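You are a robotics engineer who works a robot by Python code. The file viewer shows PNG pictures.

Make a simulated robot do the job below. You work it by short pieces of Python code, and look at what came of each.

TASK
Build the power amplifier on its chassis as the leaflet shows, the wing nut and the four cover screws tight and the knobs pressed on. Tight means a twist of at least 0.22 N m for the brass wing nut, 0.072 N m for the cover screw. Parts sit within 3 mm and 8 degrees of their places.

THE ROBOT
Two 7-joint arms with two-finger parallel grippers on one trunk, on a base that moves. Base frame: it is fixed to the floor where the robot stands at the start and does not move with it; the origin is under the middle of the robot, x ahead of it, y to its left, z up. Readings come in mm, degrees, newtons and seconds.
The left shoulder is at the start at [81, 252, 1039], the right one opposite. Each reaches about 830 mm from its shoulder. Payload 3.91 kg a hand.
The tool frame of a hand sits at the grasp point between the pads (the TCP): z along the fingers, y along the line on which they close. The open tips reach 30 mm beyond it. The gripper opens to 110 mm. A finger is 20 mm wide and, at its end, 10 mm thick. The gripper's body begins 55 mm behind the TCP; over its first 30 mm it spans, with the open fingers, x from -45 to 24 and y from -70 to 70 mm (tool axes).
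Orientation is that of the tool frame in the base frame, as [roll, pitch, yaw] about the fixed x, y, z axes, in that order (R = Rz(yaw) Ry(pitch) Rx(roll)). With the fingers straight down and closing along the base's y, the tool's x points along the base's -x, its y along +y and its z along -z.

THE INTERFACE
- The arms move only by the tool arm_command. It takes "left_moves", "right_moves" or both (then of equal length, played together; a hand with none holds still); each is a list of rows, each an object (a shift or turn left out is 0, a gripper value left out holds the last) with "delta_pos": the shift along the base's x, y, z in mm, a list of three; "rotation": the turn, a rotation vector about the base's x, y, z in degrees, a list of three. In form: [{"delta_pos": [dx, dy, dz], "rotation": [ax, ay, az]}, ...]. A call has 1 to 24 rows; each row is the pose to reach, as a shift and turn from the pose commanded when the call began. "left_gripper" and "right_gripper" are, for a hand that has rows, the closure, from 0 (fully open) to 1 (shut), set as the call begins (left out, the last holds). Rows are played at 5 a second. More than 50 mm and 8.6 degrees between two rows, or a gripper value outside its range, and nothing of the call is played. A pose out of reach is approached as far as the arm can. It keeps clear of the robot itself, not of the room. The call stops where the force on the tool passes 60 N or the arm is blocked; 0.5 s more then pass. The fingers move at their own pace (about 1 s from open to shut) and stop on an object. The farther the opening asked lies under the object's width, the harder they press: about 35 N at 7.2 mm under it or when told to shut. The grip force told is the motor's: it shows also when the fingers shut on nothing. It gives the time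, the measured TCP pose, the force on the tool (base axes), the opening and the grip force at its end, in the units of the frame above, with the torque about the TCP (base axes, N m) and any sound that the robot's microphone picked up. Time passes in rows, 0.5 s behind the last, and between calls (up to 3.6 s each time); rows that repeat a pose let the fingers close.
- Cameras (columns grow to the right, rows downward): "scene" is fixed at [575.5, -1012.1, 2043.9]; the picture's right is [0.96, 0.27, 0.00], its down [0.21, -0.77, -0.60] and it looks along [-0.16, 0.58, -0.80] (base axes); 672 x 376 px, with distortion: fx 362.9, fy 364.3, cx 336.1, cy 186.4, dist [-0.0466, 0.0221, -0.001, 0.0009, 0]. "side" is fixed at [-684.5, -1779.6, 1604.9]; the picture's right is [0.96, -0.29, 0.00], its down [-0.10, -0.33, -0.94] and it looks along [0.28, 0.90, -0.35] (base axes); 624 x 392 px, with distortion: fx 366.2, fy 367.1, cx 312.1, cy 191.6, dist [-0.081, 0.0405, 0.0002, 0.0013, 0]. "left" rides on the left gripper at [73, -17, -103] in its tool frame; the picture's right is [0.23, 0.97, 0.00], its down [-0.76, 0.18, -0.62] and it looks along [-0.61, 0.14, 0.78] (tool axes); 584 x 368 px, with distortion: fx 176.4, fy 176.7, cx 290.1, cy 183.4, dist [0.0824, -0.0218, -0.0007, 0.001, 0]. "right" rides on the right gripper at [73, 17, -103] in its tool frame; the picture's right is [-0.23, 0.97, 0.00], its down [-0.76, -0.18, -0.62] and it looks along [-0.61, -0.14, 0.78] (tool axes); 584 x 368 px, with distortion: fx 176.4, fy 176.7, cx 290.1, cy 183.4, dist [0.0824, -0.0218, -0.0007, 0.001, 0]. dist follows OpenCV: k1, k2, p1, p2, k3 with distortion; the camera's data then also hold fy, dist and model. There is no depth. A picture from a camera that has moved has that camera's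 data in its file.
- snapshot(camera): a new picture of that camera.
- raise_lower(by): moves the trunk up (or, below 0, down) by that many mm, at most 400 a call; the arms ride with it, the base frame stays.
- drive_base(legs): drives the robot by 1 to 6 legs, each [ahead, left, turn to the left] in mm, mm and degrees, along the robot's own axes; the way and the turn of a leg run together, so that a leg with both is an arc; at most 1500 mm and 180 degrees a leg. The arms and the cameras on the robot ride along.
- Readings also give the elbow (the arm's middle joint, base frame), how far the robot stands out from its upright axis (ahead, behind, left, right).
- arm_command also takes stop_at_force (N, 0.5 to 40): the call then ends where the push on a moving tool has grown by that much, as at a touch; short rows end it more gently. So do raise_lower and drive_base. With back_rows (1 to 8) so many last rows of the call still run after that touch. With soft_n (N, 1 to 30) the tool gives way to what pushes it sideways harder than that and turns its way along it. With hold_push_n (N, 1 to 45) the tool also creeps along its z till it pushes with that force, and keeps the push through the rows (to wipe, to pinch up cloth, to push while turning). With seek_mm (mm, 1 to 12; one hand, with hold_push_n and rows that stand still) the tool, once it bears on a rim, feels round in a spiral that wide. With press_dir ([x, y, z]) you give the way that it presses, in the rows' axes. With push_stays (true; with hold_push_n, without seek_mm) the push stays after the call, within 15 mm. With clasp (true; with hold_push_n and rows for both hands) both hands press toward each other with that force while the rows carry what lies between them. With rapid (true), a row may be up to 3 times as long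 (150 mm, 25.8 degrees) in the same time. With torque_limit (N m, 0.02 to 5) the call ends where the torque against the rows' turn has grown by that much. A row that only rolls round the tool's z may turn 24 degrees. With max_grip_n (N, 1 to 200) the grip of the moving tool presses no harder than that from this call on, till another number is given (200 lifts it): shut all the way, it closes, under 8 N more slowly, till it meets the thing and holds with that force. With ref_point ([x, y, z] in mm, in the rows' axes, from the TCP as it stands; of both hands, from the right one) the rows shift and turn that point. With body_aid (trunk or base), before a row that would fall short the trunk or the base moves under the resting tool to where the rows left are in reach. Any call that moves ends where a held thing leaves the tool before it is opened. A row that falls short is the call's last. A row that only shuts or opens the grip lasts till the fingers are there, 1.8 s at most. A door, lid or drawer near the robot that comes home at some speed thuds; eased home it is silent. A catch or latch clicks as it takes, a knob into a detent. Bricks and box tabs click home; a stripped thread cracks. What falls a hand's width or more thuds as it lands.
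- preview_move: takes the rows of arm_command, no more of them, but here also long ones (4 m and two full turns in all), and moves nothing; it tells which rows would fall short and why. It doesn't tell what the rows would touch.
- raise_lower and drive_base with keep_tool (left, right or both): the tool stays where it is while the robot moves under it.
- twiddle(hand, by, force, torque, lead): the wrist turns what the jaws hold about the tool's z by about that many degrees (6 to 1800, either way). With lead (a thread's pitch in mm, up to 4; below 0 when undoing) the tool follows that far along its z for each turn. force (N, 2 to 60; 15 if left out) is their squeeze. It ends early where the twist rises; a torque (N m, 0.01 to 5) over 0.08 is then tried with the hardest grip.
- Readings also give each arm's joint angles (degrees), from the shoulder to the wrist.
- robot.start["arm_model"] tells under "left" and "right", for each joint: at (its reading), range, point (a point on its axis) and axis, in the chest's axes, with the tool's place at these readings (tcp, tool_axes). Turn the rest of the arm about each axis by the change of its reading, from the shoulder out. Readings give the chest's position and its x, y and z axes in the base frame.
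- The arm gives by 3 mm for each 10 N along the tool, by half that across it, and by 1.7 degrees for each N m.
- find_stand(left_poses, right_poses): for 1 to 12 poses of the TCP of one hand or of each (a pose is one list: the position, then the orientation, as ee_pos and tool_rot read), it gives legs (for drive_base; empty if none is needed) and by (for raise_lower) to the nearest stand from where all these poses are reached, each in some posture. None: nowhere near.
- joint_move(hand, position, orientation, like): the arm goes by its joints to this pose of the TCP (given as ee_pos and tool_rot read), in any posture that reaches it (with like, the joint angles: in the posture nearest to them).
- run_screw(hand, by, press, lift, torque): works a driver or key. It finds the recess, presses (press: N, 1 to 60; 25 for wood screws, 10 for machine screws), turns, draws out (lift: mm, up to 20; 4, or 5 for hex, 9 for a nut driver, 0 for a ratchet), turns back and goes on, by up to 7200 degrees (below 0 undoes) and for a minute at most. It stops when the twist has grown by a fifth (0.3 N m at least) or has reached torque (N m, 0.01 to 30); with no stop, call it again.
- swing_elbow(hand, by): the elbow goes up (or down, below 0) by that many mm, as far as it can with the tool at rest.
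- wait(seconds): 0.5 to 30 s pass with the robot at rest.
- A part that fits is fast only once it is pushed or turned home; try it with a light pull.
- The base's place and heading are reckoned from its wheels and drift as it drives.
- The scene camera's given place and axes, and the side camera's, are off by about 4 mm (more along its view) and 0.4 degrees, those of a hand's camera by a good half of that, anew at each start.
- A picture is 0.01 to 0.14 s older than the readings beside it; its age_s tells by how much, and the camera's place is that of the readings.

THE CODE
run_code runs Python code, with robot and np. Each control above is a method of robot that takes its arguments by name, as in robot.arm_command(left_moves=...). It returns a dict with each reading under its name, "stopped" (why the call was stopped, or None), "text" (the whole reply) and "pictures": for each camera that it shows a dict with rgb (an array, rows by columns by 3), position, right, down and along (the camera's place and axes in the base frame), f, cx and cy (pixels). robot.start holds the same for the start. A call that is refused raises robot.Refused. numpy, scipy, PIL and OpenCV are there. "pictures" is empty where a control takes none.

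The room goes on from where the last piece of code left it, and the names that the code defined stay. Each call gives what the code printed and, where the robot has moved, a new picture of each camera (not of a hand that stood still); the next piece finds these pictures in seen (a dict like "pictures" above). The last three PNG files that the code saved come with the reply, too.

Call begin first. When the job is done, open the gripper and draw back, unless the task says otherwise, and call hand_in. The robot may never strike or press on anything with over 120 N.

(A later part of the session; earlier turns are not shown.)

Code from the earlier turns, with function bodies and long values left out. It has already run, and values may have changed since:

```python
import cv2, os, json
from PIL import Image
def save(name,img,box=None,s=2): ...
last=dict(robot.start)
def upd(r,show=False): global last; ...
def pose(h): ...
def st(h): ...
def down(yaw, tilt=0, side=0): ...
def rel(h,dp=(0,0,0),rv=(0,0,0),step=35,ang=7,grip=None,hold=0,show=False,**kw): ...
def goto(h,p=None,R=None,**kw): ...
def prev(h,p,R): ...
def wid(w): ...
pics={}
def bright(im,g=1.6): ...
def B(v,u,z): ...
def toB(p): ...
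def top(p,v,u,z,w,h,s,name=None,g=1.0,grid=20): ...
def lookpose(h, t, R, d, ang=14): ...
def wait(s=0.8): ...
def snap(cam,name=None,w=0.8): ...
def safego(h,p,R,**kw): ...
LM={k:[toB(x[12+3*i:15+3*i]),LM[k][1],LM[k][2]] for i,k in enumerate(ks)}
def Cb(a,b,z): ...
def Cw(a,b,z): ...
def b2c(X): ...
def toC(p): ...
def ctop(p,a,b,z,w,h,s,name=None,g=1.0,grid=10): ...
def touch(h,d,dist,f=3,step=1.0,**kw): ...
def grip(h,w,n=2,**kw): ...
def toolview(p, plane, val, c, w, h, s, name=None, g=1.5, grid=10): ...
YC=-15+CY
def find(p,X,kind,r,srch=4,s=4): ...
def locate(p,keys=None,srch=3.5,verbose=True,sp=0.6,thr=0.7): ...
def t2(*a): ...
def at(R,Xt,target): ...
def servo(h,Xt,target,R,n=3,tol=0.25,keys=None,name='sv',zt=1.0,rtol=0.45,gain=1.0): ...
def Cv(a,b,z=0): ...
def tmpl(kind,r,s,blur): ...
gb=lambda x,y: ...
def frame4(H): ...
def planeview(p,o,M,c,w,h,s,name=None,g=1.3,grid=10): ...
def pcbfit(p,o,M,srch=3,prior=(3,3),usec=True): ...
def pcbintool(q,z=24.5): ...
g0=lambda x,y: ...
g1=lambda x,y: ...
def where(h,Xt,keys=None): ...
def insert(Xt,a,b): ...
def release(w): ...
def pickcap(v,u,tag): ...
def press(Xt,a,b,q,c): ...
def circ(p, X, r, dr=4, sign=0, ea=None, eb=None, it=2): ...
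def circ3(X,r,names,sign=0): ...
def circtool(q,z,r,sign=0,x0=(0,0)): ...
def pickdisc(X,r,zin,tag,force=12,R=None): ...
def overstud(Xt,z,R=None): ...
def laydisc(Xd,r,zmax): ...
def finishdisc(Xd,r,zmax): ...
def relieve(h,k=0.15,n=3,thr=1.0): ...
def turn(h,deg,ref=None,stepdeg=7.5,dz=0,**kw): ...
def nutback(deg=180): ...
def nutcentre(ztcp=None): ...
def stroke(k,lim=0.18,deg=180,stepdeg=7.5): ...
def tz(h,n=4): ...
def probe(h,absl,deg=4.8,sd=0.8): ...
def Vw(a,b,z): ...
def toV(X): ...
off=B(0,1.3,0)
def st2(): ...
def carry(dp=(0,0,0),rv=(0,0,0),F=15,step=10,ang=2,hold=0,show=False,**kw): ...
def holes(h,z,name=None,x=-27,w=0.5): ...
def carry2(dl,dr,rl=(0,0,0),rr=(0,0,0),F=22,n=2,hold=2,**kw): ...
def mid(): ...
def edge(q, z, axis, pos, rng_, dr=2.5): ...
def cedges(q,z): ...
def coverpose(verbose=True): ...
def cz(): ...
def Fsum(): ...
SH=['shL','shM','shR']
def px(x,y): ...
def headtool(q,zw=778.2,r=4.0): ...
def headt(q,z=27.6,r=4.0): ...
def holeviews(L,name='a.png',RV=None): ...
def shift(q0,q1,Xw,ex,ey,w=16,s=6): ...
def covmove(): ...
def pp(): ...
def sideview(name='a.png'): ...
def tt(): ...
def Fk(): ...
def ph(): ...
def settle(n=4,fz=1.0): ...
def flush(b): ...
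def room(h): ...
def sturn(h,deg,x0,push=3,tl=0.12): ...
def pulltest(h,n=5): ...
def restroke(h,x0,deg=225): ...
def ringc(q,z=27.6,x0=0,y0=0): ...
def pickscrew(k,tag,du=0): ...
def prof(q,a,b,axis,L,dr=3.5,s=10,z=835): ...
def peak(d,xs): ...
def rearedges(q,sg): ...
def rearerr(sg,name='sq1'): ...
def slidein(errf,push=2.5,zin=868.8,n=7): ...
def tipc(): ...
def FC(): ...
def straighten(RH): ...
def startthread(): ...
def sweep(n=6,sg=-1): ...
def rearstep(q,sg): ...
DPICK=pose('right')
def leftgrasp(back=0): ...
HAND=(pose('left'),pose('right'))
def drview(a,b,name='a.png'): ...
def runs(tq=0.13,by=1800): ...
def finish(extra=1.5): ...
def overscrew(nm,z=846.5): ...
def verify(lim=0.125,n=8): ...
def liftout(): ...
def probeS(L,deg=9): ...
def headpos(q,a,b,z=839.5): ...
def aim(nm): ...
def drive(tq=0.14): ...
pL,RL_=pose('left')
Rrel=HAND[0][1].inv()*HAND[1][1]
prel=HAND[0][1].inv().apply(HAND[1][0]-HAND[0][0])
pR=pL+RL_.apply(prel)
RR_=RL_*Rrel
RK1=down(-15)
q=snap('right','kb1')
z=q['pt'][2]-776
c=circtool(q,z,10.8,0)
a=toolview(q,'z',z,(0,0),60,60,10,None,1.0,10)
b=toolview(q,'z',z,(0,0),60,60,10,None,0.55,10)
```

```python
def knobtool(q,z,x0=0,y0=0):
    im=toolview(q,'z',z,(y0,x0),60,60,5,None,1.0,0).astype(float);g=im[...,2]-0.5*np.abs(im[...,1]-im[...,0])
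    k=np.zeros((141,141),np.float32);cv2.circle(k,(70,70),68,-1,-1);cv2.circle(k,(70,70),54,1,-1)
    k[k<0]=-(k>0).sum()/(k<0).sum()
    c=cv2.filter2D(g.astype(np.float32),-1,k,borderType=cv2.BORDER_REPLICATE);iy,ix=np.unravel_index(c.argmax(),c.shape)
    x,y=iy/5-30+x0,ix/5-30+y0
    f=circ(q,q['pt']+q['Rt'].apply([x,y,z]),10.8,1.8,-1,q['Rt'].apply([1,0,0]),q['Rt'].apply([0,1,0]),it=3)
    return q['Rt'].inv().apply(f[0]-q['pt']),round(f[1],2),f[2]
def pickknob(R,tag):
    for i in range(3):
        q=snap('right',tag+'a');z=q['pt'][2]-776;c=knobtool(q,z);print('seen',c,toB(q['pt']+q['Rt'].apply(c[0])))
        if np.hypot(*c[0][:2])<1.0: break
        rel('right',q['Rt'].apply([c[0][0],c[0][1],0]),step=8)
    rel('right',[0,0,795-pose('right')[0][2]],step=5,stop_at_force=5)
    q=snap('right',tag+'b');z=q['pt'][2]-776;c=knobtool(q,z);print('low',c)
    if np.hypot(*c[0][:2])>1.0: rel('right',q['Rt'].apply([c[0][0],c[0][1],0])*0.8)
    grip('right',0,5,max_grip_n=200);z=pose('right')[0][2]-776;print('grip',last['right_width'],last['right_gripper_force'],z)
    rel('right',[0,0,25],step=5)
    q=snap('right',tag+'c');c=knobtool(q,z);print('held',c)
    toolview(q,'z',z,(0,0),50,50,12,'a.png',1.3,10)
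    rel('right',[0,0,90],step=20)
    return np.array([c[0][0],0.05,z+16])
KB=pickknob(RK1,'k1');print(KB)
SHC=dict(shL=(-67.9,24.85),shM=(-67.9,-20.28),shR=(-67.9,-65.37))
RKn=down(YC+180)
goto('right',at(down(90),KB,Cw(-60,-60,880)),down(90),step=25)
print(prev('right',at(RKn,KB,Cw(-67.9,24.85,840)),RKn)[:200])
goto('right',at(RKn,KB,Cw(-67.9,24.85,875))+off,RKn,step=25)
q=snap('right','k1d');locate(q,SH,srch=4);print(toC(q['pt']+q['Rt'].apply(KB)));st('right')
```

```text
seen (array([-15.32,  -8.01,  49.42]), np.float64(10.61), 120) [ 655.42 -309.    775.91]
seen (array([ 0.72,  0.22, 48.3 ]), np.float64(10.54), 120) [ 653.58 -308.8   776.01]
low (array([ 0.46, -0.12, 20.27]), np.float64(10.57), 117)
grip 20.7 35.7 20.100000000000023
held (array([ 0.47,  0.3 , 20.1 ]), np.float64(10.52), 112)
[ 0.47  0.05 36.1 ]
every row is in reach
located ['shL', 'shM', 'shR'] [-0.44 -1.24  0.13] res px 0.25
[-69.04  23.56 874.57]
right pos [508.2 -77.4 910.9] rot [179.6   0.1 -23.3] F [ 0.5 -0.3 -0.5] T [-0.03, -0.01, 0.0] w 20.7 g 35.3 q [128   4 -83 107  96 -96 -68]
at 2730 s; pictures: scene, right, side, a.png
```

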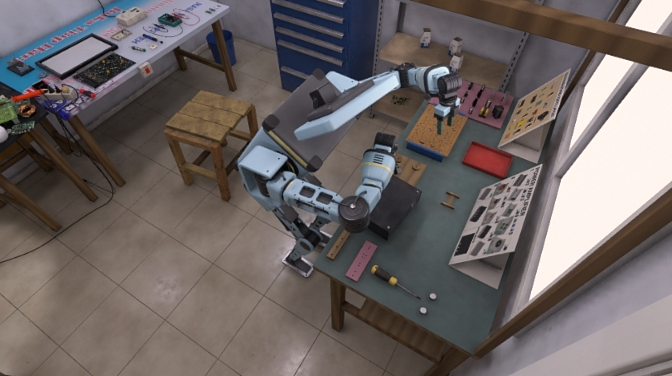

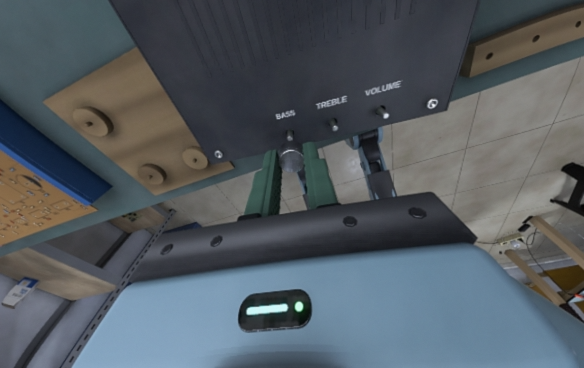

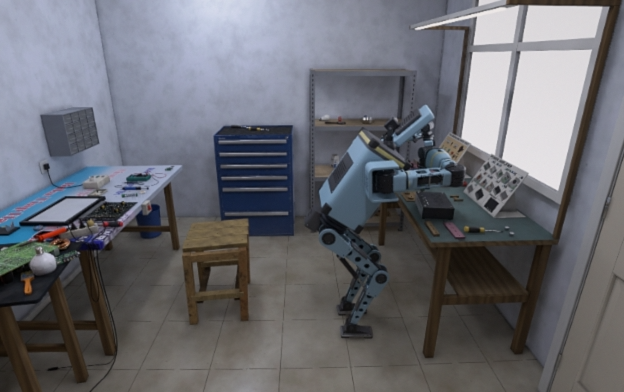

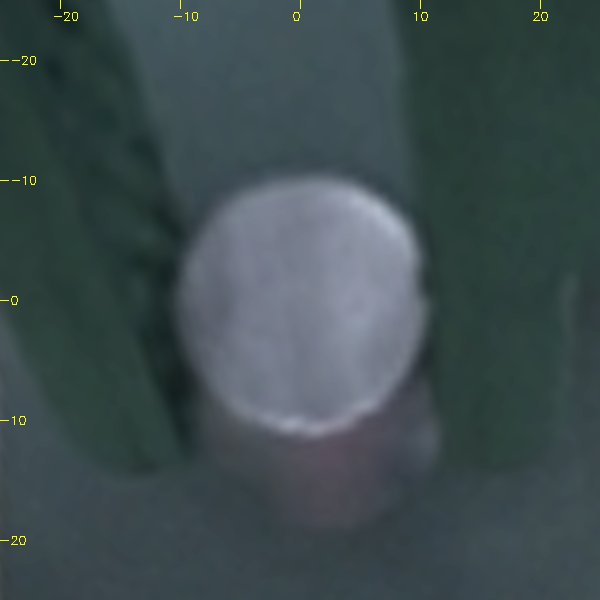

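```python
def kbc():
    p,R=pose('right');return toC(p+R.apply(KB))
goto('right',at(RKn,KB,Cw(-67.9,24.85,852))+off+Cv(0.8,1,0),RKn,step=6,stop_at_force=5)
q=servo('right',KB,Cw(-67.9,24.85,850),RKn,n=4,tol=0.35,keys=['shM','shR'],name='k1e',zt=1.5,gain=0.8)
r=touch('right',[0,0,-1],16,3.5,0.5);wait(0.6);print(kbc(),FC())
q=snap('right','k1f');locate(q,['shM','shR']);print(toC(q['pt']+q['Rt'].apply(KB)))
ctop(q,-67.9,24.85,835,60,60,10,'a.png',1.6,10)
```

```text
located ['shM', 'shR'] [-0.92 -1.04  1.1 ] res px 0.12
 err C [-0.72 -0.46 -0.92] rot [-0.21  0.04  0.01]
located ['shM', 'shR'] [-0.63 -1.22  0.32] res px 0.11
 err C [-0.36  0.01 -0.38] rot [-0.24  0.09  0.08]
located ['shM', 'shR'] [-1.43 -1.15  0.75] res px 0.06
 err C [ 0.53 -0.73 -0.05] rot [-0.24  0.06  0.02]
located ['shM', 'shR'] [-1.45 -1.2   0.73] res px 0.21
 err C [-0.02  0.2   0.36] rot [-0.23 -0.01 -0.04]
STOPPED: stopped in row 8 (right hand): the force on the tool changed by as much as was asked; the commanded pose now lies on the row's line, as far along as the tool got
  >> heard: snap
[-68.   27.8 835.4] [-1.94  2.31  0.41]
located ['shM', 'shR'] [-0.94 -2.38  0.76] res px 0.25
[-68.38  25.14 835.87]
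at 2744 s; pictures: scene, right, side, a.png
```

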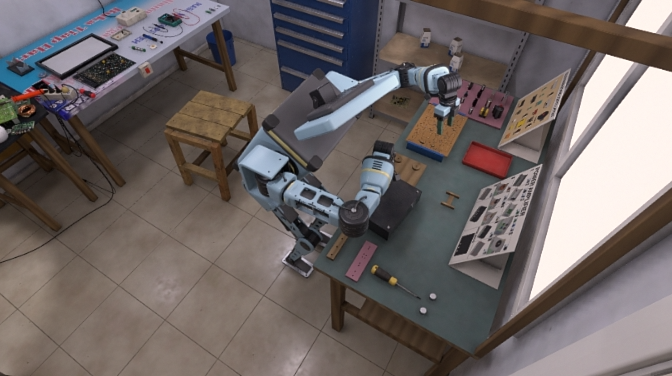

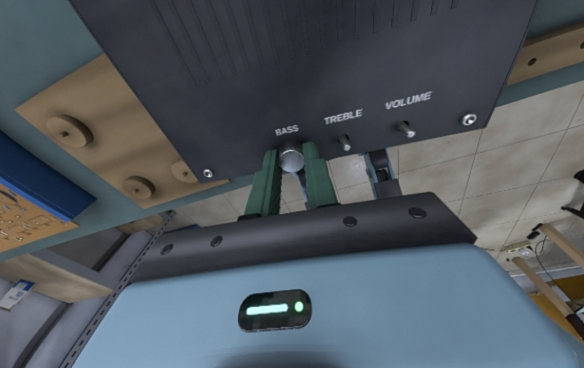

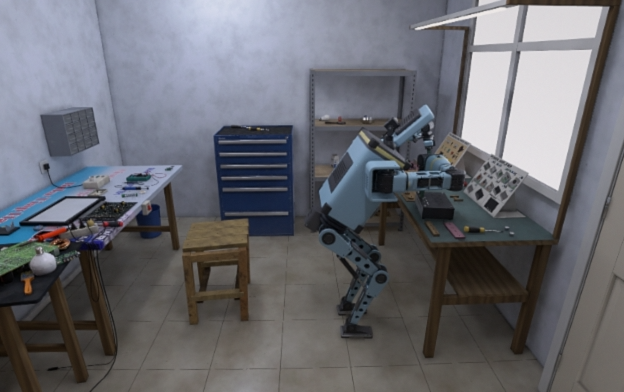

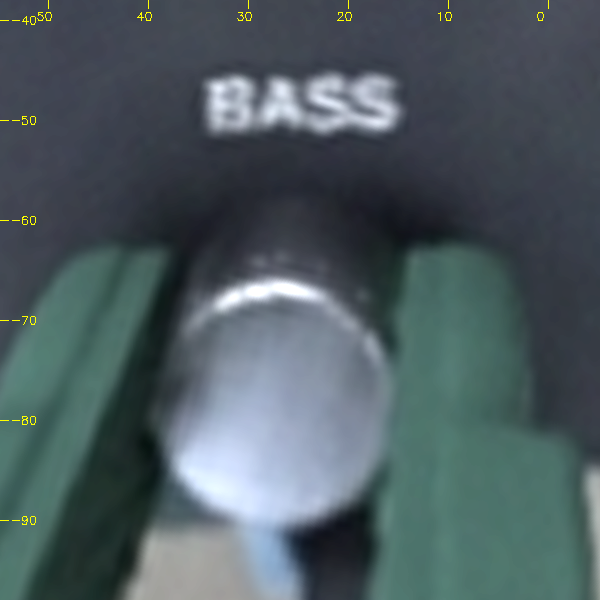

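```python
def presshome():
    relieve('right',k=0.2,n=2,thr=1.5)
    z0=kbc()[2];rel('right',[0,0,0],hold=8,hold_push_n=12);print('pressed',z0,kbc()[2],FC())
    rel('right',[0,0,2.0],step=1,hold=2);print(FC())
    ok=pulltest('right',7);print('holds',ok,kbc()[2])
    rel('right',[0,0,-0.6]);grip('right',32,3);rel('right',[0,0,45],step=8)
presshome()
q=snap('right','k1g');locate(q,['shM','shR']);f=circ(q,Cw(-67.9,24.85,851.8),10.6,1.8,0,it=3);print(toC(f[0]),f[1:])
goto('right',B(700,-150,930),down(90),step=30)
upd(robot.drive_base(legs=[[70,0,0]]));print(last['robot x, y, heading'])
RK2=down(75)
for t in [B(883,-242,795),B(873,-304,795)]: print(prev('right',t,RK2)[:200])
```

```text
pressed 835.4023361822988 835.4033265276427 [-0.18 -1.48 11.48]
[-0.06 -1.42  8.79]
  pull [-0.57, -0.92, 6.5] 871.5
  pull [-0.41, -1.16, 6.74] 871.5
  pull [-0.43, -0.59, 4.25] 871.5
  pull [-0.39, -0.87, 4.07] 871.5
  pull [-0.05, -0.65, 2.49] 871.5
  pull [-0.1, -0.26, 2.5] 871.5
  pull [-0.12, -0.39, -0.4] 871.5
holds False 835.4023361822988
located ['shM', 'shR'] [-1.9  -1.27  0.6 ] res px 0.45
[-68.22  24.78 851.8 ] (np.float64(10.683008781628027), 113)
[204.7, -51.5, -14.7]
every row is in reach
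every row is in reach
at 2764 s; pictures: scene, right, left, side
```

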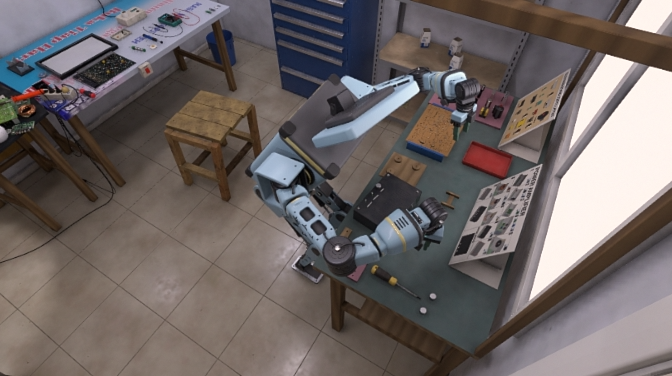

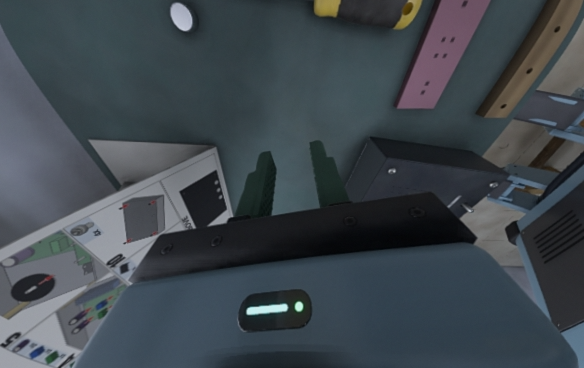

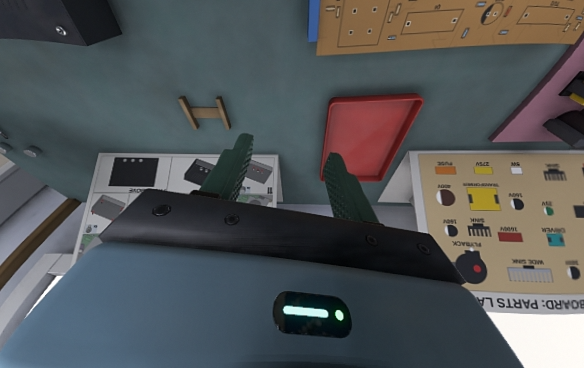

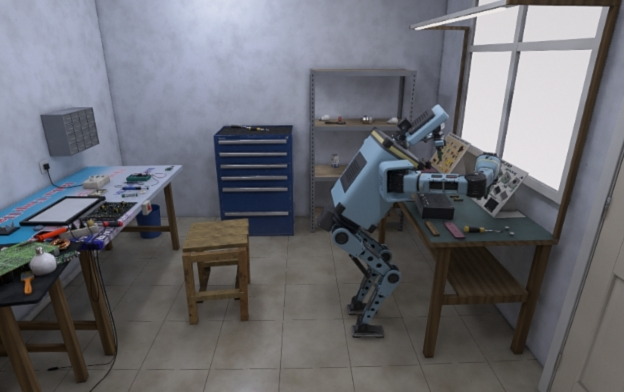

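```python
goto('right',B(880,-238,870),RK2,grip=wid(34),step=25)
goto('right',B(880,-238,825),RK2,step=12,stop_at_force=6)
KB=pickknob(RK2,'k2');print(KB)
goto('right',B(700,-150,930),down(120),step=30)
upd(robot.drive_base(legs=[[-80,0,0]]));print(last['robot x, y, heading'])
LM['kL']=[np.array(Cb(-67.9,24.85,851.8)),'bright',10.6]
goto('right',at(RKn,KB,Cw(-67.9,-20.28,875))+off,RKn,step=25)
q=snap('right','k2d');p0=q['pt'].copy();locate(q,['shM','shR'],srch=4,sp=1.5);print(toC(q['pt']+q['Rt'].apply(KB)));st('right')
offk=p0-q['pt'];offk[2]=0
f=find(q,*LM['kL']);print(f and (b2c(f[2]),f[1]))
```

```text
seen (array([-3.55, -6.56, 50.16]), np.float64(10.38), 120) [ 885.88 -235.38  776.02]
seen (array([ 0.29, -0.46, 50.21]), np.float64(10.51), 118) [ 886.28 -235.7   776.  ]
low (array([ 0.53,  0.15, 18.43]), np.float64(10.38), 120)
grip 20.5 34.8 18.399999999999977
held (array([ 0.34,  0.21, 18.4 ]), np.float64(10.31), 114)
[ 0.34  0.05 34.4 ]
[124.0, -31.5, -14.7]
located ['shM', 'shR'] [-0.67 -1.05 -0.17] res px 0.2
[-69.52 -20.25 874.21]
right pos [ 490.7 -118.   908.6] rot [179.8   0.  -23.3] F [ 0.4  0.1 -0.2] T [-0.01, -0.03, -0.02] w 20.5 g 35.1 q [124  12 -81 114  94 -98 -69]
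(array([-68.69,  24.99, 851.8 ]), 0.9489694833755493)
at 2784 s; pictures: scene, right, left, side, a.png
```

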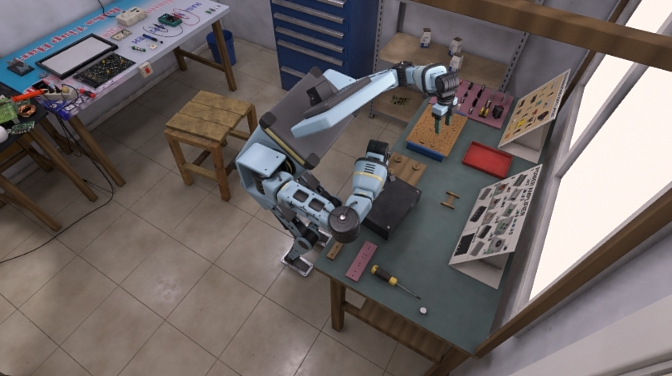

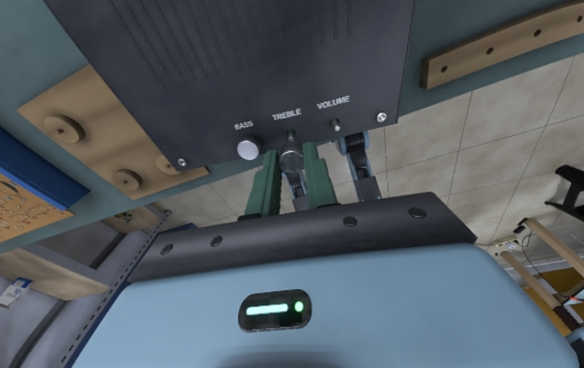

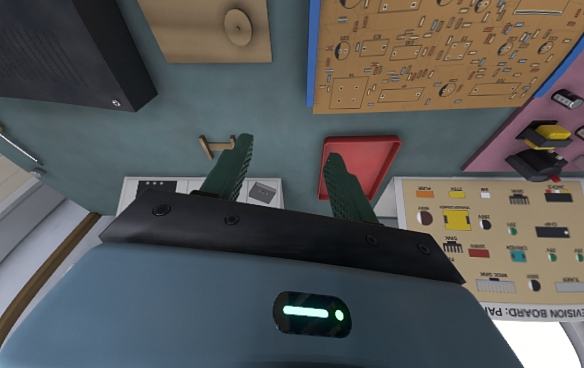

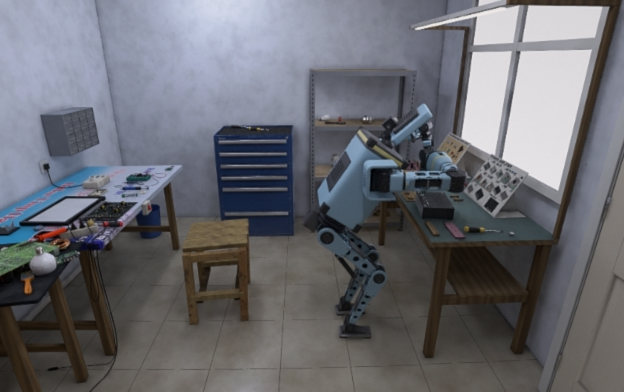

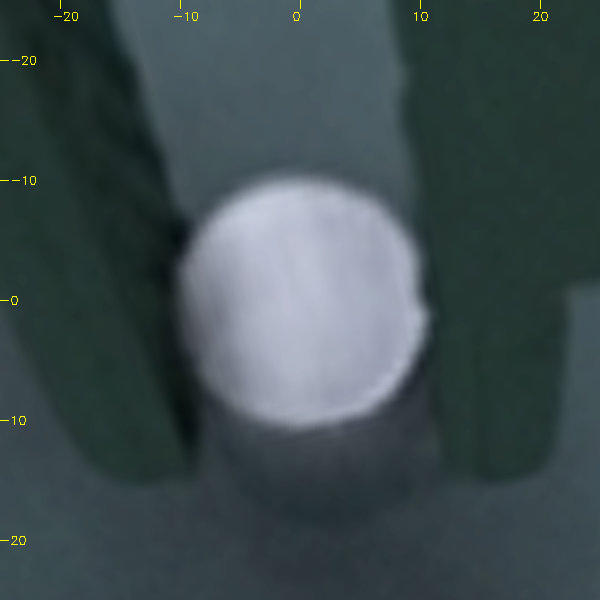

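```python
KB=np.array([-0.1,0.05,35.3]);LM['kL'][0]=np.array(Cb(-68.4,24.9,851.8))
goto('right',at(RKn,KB,Cw(-67.9,-20.28,852))+offk,RKn,step=6,stop_at_force=5)
q=servo('right',KB,Cw(-67.9,-20.28,850),RKn,n=4,tol=0.35,keys=['kL','shR'],name='k2e',zt=1.5,gain=0.8)
r=touch('right',[0,0,-1],16,3.5,0.5);wait(0.6);print(kbc(),FC())
q=snap('right','k2f');locate(q,['kL','shR']);print(toC(q['pt']+q['Rt'].apply(KB)))
```

```text
located ['kL', 'shR'] [-1.66 -0.53  0.72] res px 0.15
 err C [-0.11  0.53 -2.45] rot [ 0.22 -0.04 -0.07]
located ['kL', 'shR'] [-1.2  -1.36  0.28] res px 0.13
 err C [ 0.1   0.23 -1.22] rot [ 0.28  0.02 -0.06]
[-66.65 -17.98 834.6 ] [-0.38 -0.15  0.67]
located ['kL', 'shR'] [-1.62 -1.53  0.21] res px 0.19
[-68.49 -20.06 834.59]
at 2796 s; pictures: scene, right, side
```

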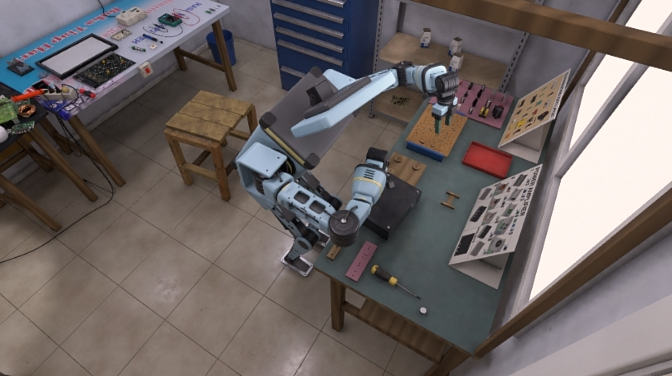

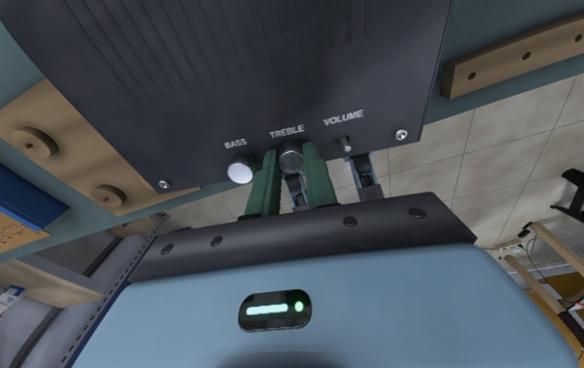

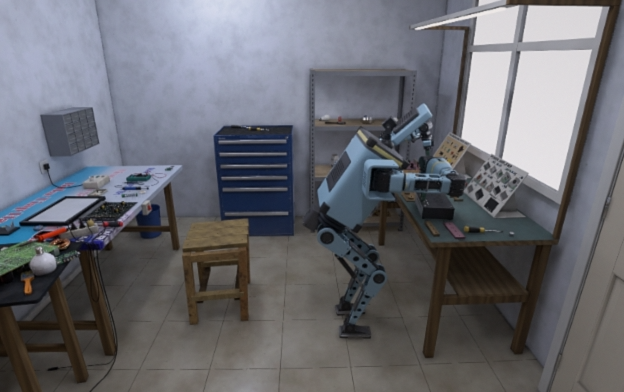

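```python
def pullk(n=14):
    z0=kbc()[2]
    for i in range(n):
        F=last['right_mean force'][2]
        rel('right',[0,0,1.2 if F>4 else 0.5],hold=3);F=last['right_mean force'][2]
        if F<-2.0 or kbc()[2]>z0+2.5: break
    print('pull',F,'rose',round(kbc()[2]-z0,1));return F<-2.0
def presshome():
    relieve('right',k=0.2,n=2,thr=1.5)
    z0=kbc()[2];rel('right',[0,0,0],hold=8,hold_push_n=12);print('pressed',z0,kbc()[2],FC())
    ok=pullk()
    if ok: rel('right',[0,0,-0.6]);grip('right',32,3);rel('right',[0,0,45],step=8)
    return ok
print(presshome())
q=snap('right','k2g');locate(q,['kL','shR']);f=circ(q,Cw(-67.9,-20.28,851.8),10.6,1.8,0,it=3);print(toC(f[0]),f[1:])
```

```text
>> heard: snap
pressed 834.6003895922507 834.5998792321243 [-0.34 -1.67 11.11]
pull -2.2 rose 0.4
True
located ['kL', 'shR'] [-1.11 -1.09  0.46] res px 0.1
[-68.21 -20.08 851.8 ] (np.float64(10.6162678329664), 99)
at 2810 s; pictures: scene, right, side
```

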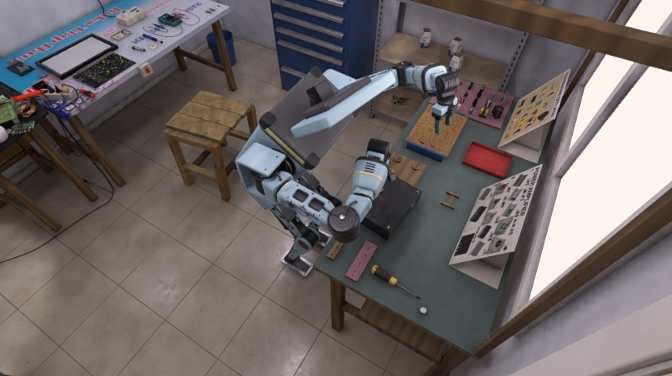

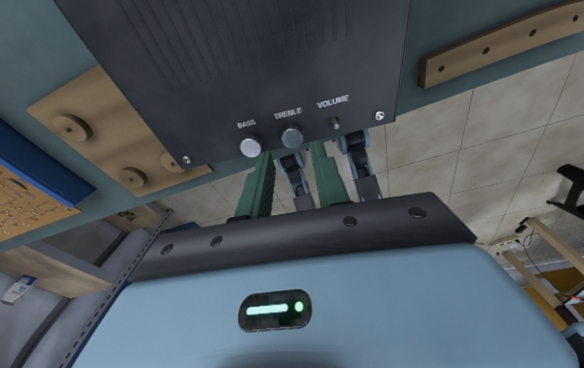

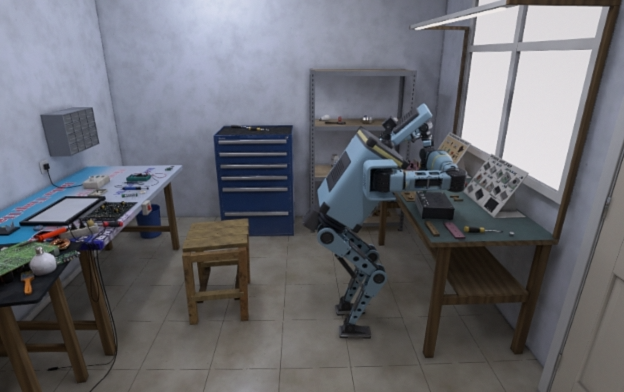

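```python
LM['kM']=[np.array(Cb(-68.3,-20.2,851.8)),'bright',10.6]
goto('right',B(700,-150,930),down(90),step=30)
upd(robot.drive_base(legs=[[80,0,0]]));print(last['robot x, y, heading'])
goto('right',B(876,-302,870),RK2,grip=wid(34),step=25)
goto('right',B(876,-302,825),RK2,step=12,stop_at_force=6)
KB=pickknob(RK2,'k3');print(KB)
goto('right',B(700,-150,930),down(120),step=30)
upd(robot.drive_base(legs=[[-90,0,0]]));print(last['robot x, y, heading'])
goto('right',at(RKn,KB,Cw(-67.9,-65.37,875))+off,RKn,step=25)
q=snap('right','k3d');p0=q['pt'].copy();locate(q,['kL','kM','shR'],srch=4,sp=1.5);print(toC(q['pt']+q['Rt'].apply(KB)));st('right')
offk=p0-q['pt'];offk[2]=0
for k in ['kL','kM','shR']:
    f=find(q,*LM[k]);print(k,f and (b2c(f[2]),f[1]))
```

```text
[204.4, -55.9, -14.9]
seen (array([-1.21,  1.73, 48.03]), np.float64(10.43), 120) [ 874.17 -301.03  775.99]
seen (array([ 0.53,  0.62, 47.82]), np.float64(10.44), 119) [ 874.51 -300.92  776.  ]
low (array([-0.59, -0.11, 19.23]), np.float64(10.42), 120)
grip 20.8 35.2 19.200000000000045
held (array([-0.83,  0.15, 19.2 ]), np.float64(10.34), 114)
[-0.83  0.05 35.2 ]
[114.8, -30.6, -14.7]
located ['kL', 'kM', 'shR'] [-0.21 -1.41  0.1 ] res px 0.64
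[-68.76 -65.04 875.5 ]
right pos [ 474.4 -159.8  910.6] rot [-179.8    0.1  -23.3] F [0.3 0.2 0.2] T [0.01, 0.0, 0.0] w 20.8 g 34.9 q [123  20 -80 120  95 -98 -72]
kL (array([-68.56,  24.87, 851.8 ]), 0.9286501407623291)
kM (array([-68.35, -20.04, 851.8 ]), 0.9428411722183228)
shR (array([-67.2 , -65.52, 847.76]), 0.8578627705574036)
at 2834 s; pictures: scene, right, left, side, a.png
```

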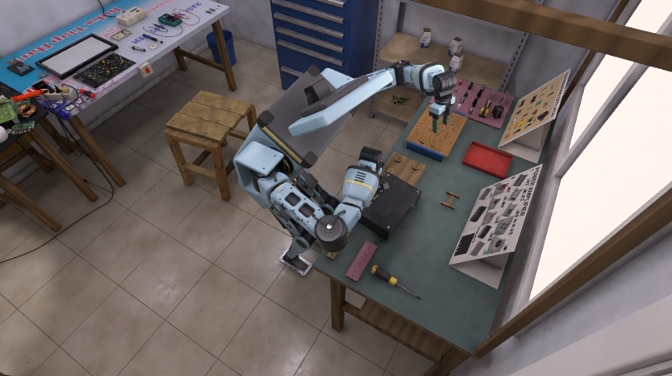

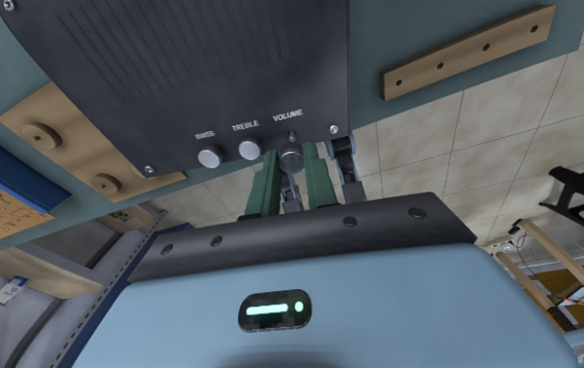

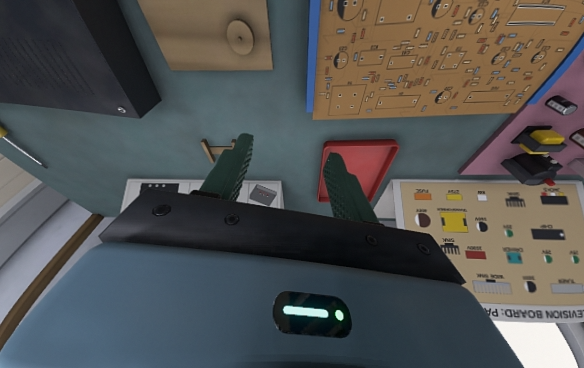

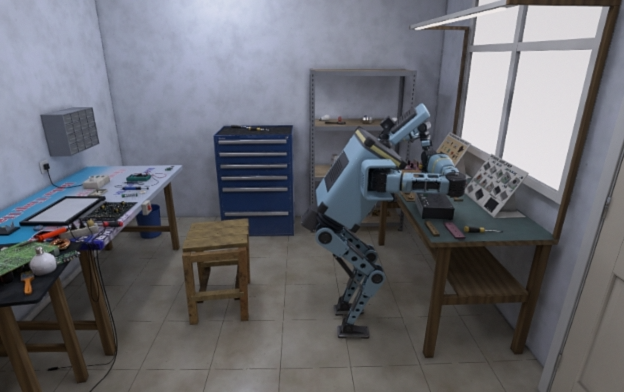

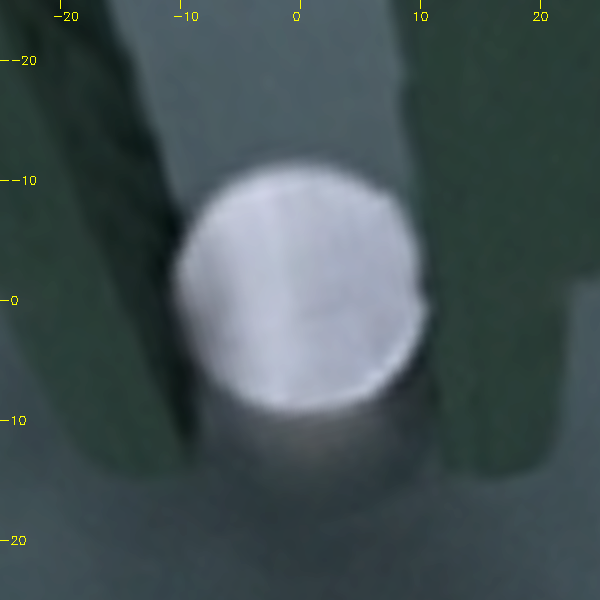

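```python
goto('right',at(RKn,KB,Cw(-67.9,-65.37,852))+offk,RKn,step=6,stop_at_force=5)
q=servo('right',KB,Cw(-68.0,-65.37,850),RKn,n=4,tol=0.35,keys=['kL','kM'],name='k3e',zt=1.5,gain=0.8)
r=touch('right',[0,0,-1],17,3.5,0.5);wait(0.6);print(kbc(),FC())
if kbc()[2]<838: print(presshome())
q=snap('right','k3g');locate(q,['kL','kM']);f=circ(q,Cw(-67.9,-65.37,851.8),10.6,1.8,0,it=3);print(toC(f[0]),f[1:])
```

```text
located ['kL', 'kM'] [-1.51 -1.87  0.34] res px 0.23
 err C [ 0.06  0.26 -1.54] rot [ 0.3   0.12 -0.08]
located ['kL', 'kM'] [-1.59 -1.19  0.73] res px 0.28
 err C [ 0.11  0.3  -0.43] rot [ 0.28  0.15 -0.06]
STOPPED: stopped in row 10 (right hand): the force on the tool changed by as much as was asked; the commanded pose now lies on the row's line, as far along as the tool got
  >> heard: snap
[-68.37 -64.44 834.3 ] [-1.04 -1.66  0.03]
pressed 834.2986077604014 834.2973227503484 [-2.31  0.68 11.21]
pull -2.64 rose -0.0
True
located ['kL', 'kM'] [-0.48 -1.17  0.11] res px 0.2
[-67.94 -65.23 851.8 ] (np.float64(10.657039467275776), 112)
at 2861 s; pictures: scene, right, side
```

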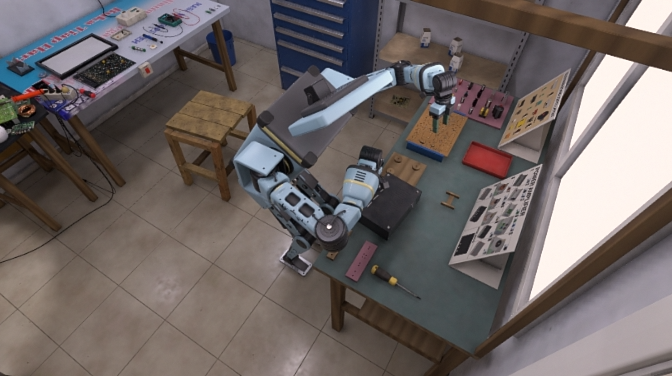

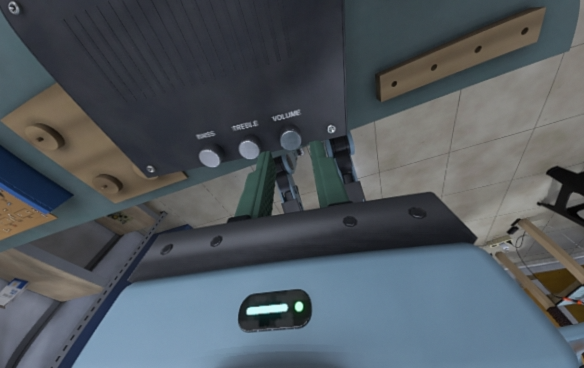

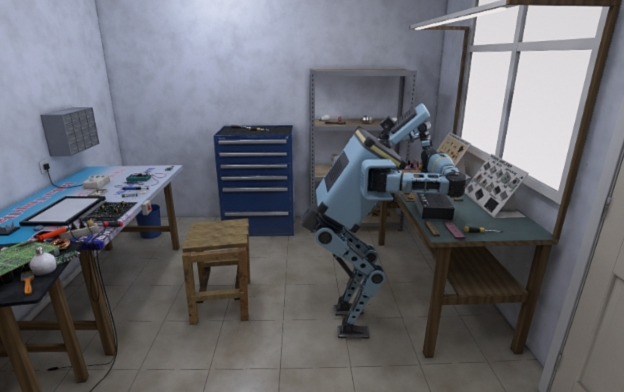

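```python
KB=np.array([0,0.05,35.3])
goto('right',at(RKn,KB,Cw(-67.9,24.85,880))+offk,RKn,step=20)
goto('right',at(RKn,KB,Cw(-67.9,24.85,858))+offk,RKn,step=8)
q=snap('right','k4');c=knobtool(q,q['pt'][2]-851.5);print(c)
rel('right',q['Rt'].apply([c[0][0],c[0][1],0]))
rel('right',[0,0,-22],step=4,stop_at_force=5)
grip('right',0,5,max_grip_n=20);relieve('right',k=0.2,n=2,thr=1.5);print(last['right_width']);print(pullk())
rel('right',[0,0,-0.6]);grip('right',32,3);rel('right',[0,0,60],step=8)
goto('right',B(560,-200,980),down(90),step=25,grip=wid(108));goto('right',B(570,-330,1000),down(20,10),step=25)
# low view from the left
Rv=down(YC-90,58);pl=lookpose('left',Cw(-20,60,842),Rv,270,ang=12);print(toC(pl))
if safego('left',pl+Cv(0,60,40),Rv,grip=wid(108),step=25):
    safego('left',pl,Rv,step=12,stop_at_force=8)
    q=snap('left','fin1');im=np.rot90(q['rgb'][20:200,130:460],2);Image.fromarray(bright(cv2.resize(np.ascontiguousarray(im),None,fx=4,fy=4,interpolation=cv2.INTER_CUBIC),1.4)).save('a.png')
    rel('left',Cv(0,40,60),step=20)
Rv=down(YC);pl=lookpose('left',Cw(0,0,835),Rv,290,ang=14)
if safego('left',pl,Rv,step=25):
    q=snap('left','fin2');locate(q,['kL','kM']);ctop(q,0,0,835,300,220,4,'b.png',1.4,20)
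```

```text
(array([ 0.7 ,  1.08, 41.48]), np.float64(10.66), 113)
20.9
pull -3.15 rose -0.0
True
[ -3.   187.68 941.67]
located ['kL', 'kM'] [-1.53 -0.76  0.13] res px 0.21
at 2895 s; pictures: scene, right, left, side, a.png, b.png
```

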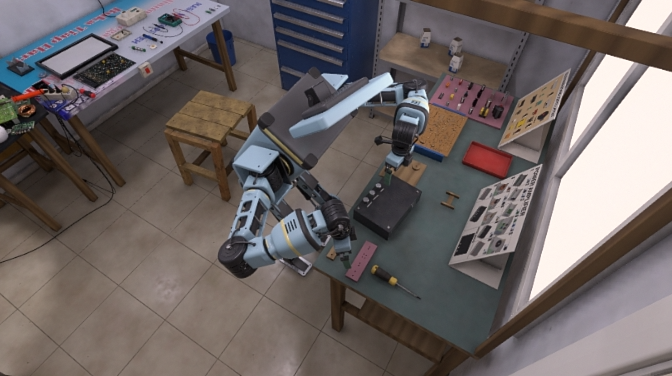

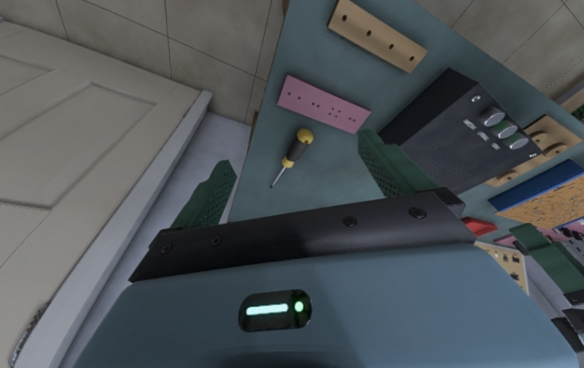

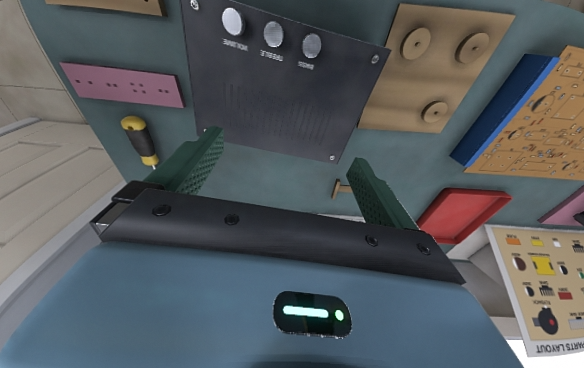

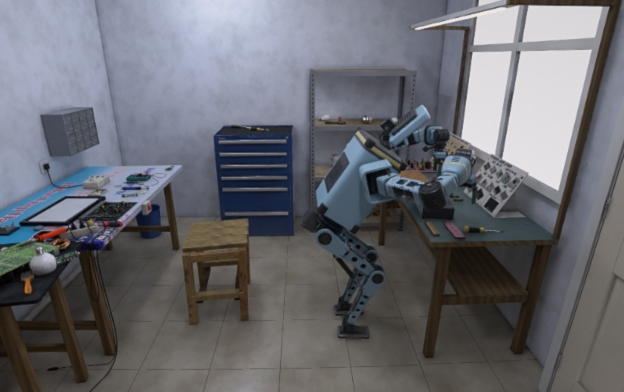

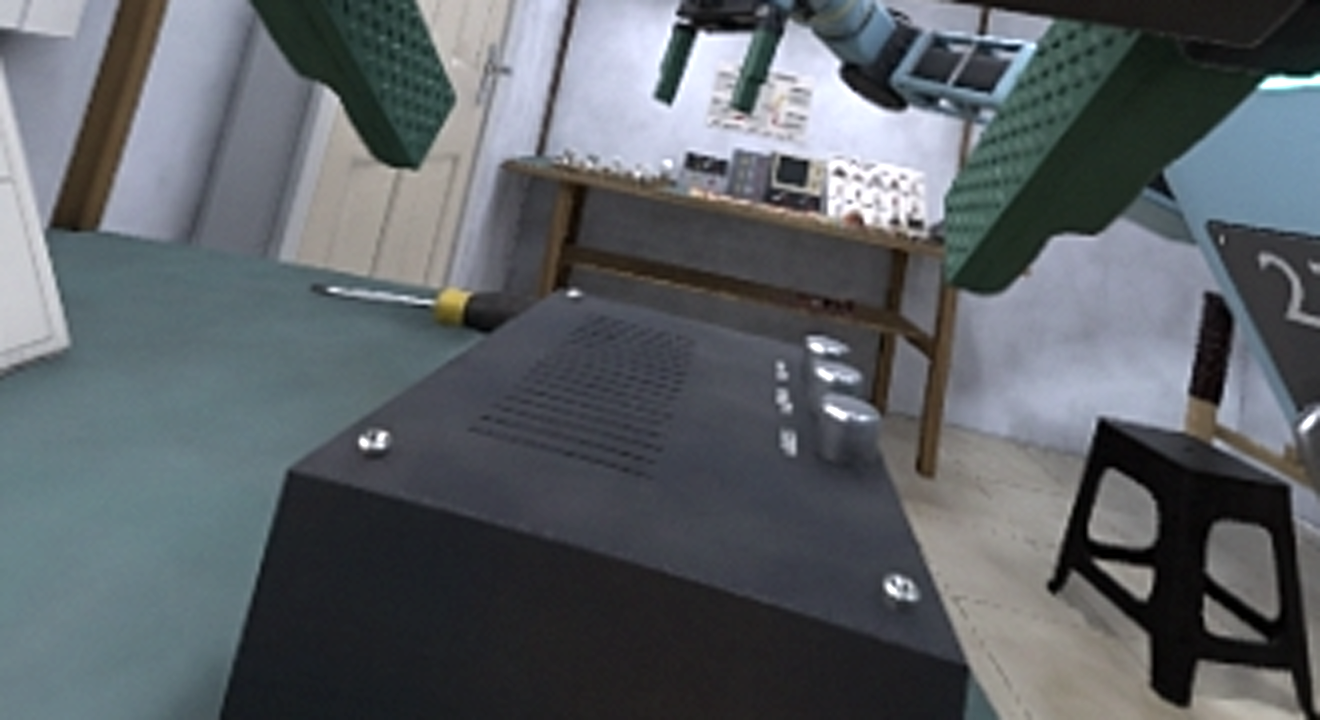

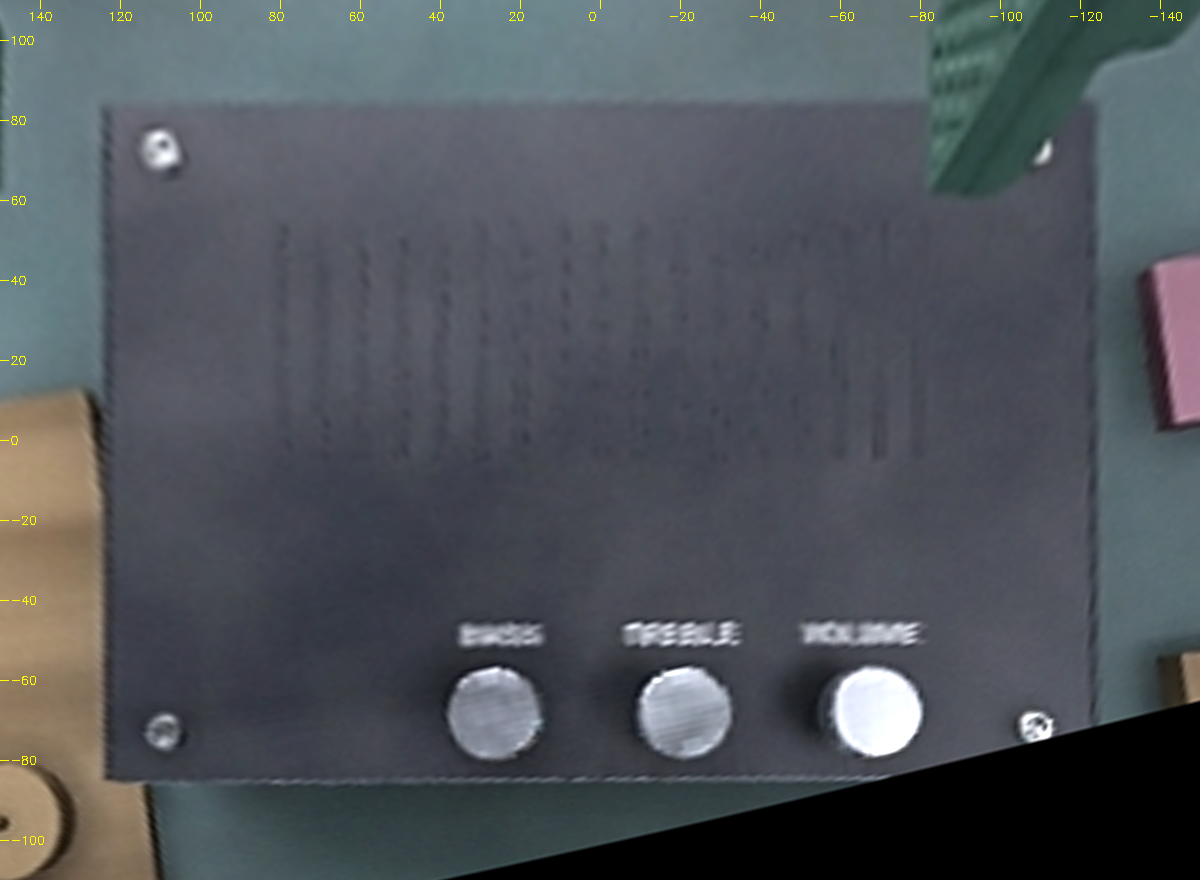

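```python
goto('left',B(600,330,1020),down(-15,10),grip=0.0,step=30)
goto('right',B(570,-300,1020),down(-15,15),grip=0.0,step=30)
upd(robot.drive_base(legs=[[-220,0,0]]));wait(1.0);st('left');st('right')
s=snap('scene',None,0.5);s0=robot.start['pictures']['scene']
box=(300,40,600,360)
crop=lambda p:cv2.resize(p['rgb'][box[1]:box[3],box[0]:box[2]],None,fx=2.6,fy=2.6,interpolation=cv2.INTER_CUBIC)
Image.fromarray(np.hstack([crop(s0),crop(s)])).save('a.png')
```

```text
left pos [ 448.5  221.9 1020.6] rot [-180.     9.7  165.3] F [ 0.  -0.4  0.1] T [0.0, -0.05, -0.02] w 107.4 g 0.2 q [ 141   63  -80  111   99 -104   49]
right pos [ 254.6 -382.1 1021.5] rot [179.8  14.9 164.7] F [-0.7 -0.5 -0.2] T [0.01, -0.02, -0.01] w 108.1 g 0.0 q [ 144   65  -80  122   99 -101   58]
at 2902 s; pictures: scene, right, left, side, a.png
```

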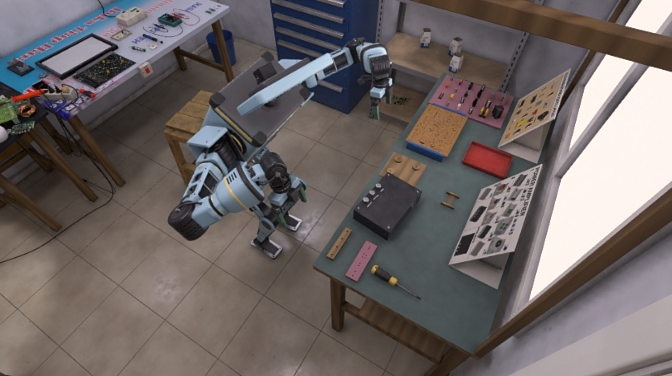

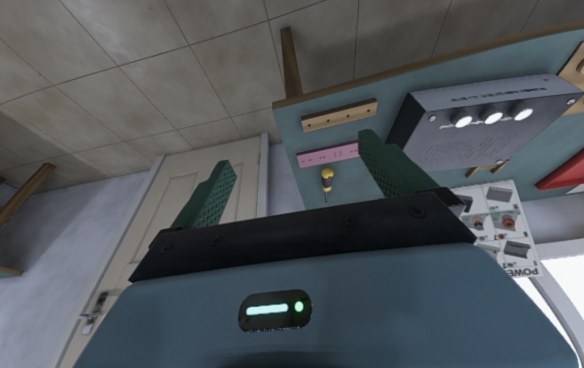

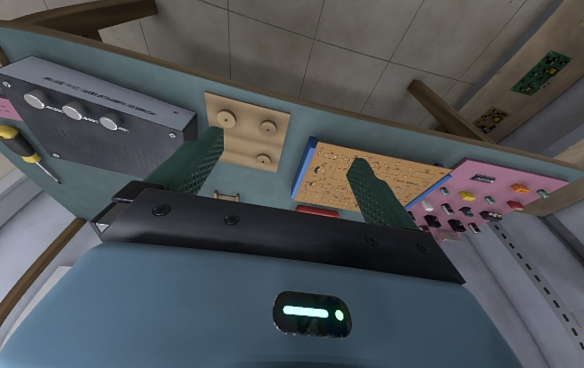

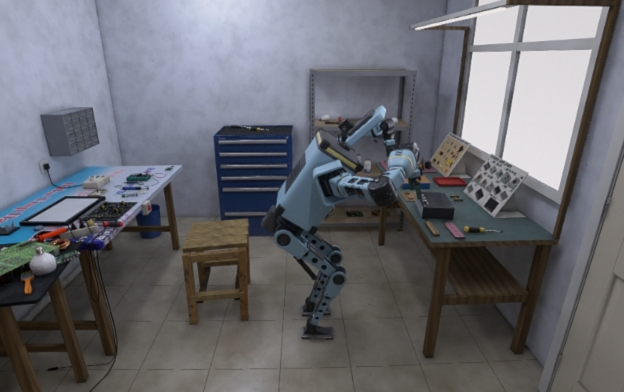

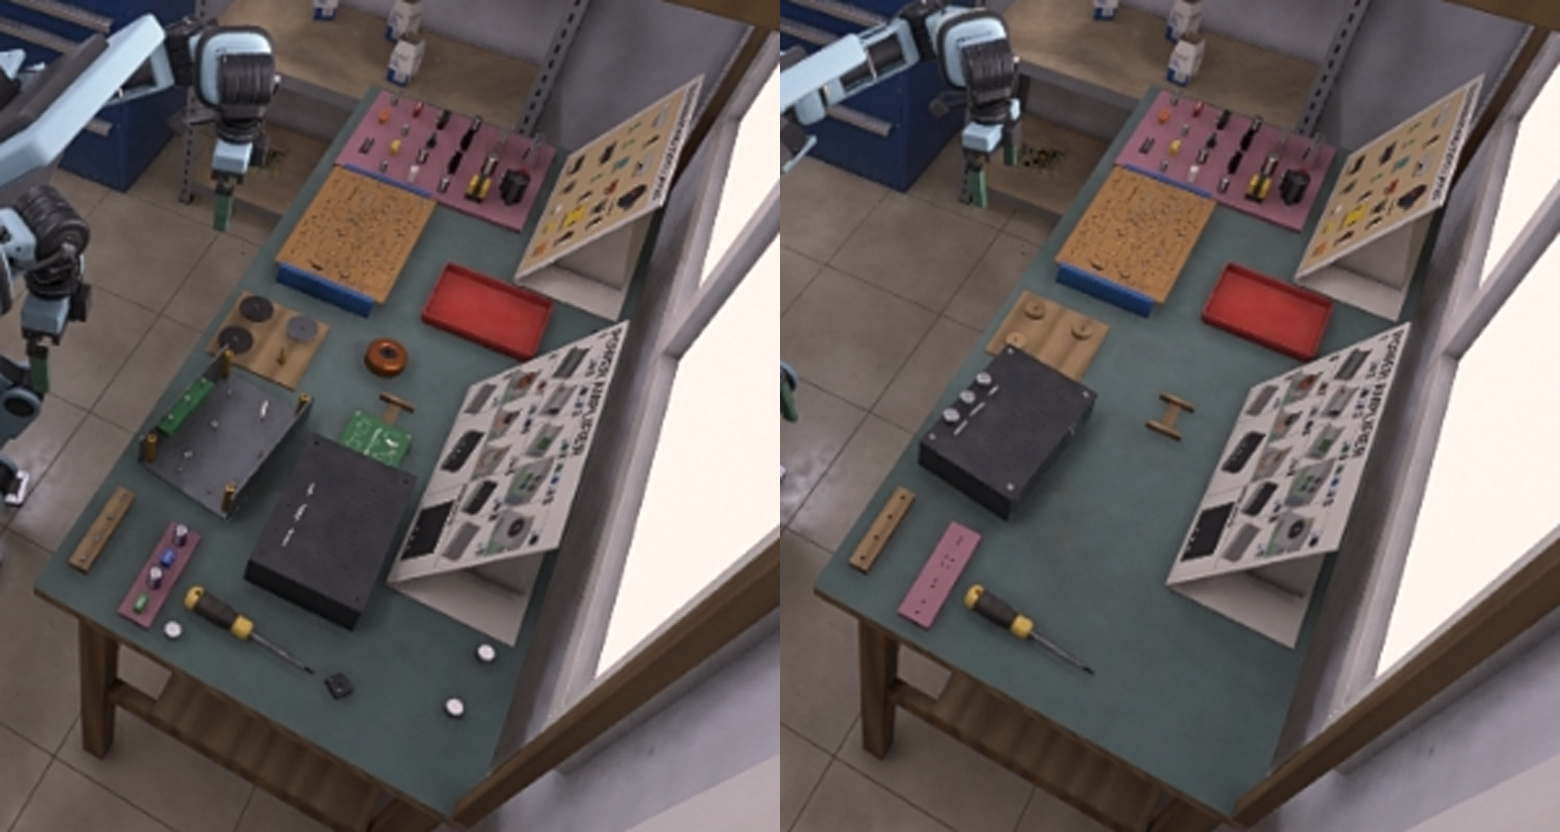

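Request:
hand_in()

```text
Handed in.
```

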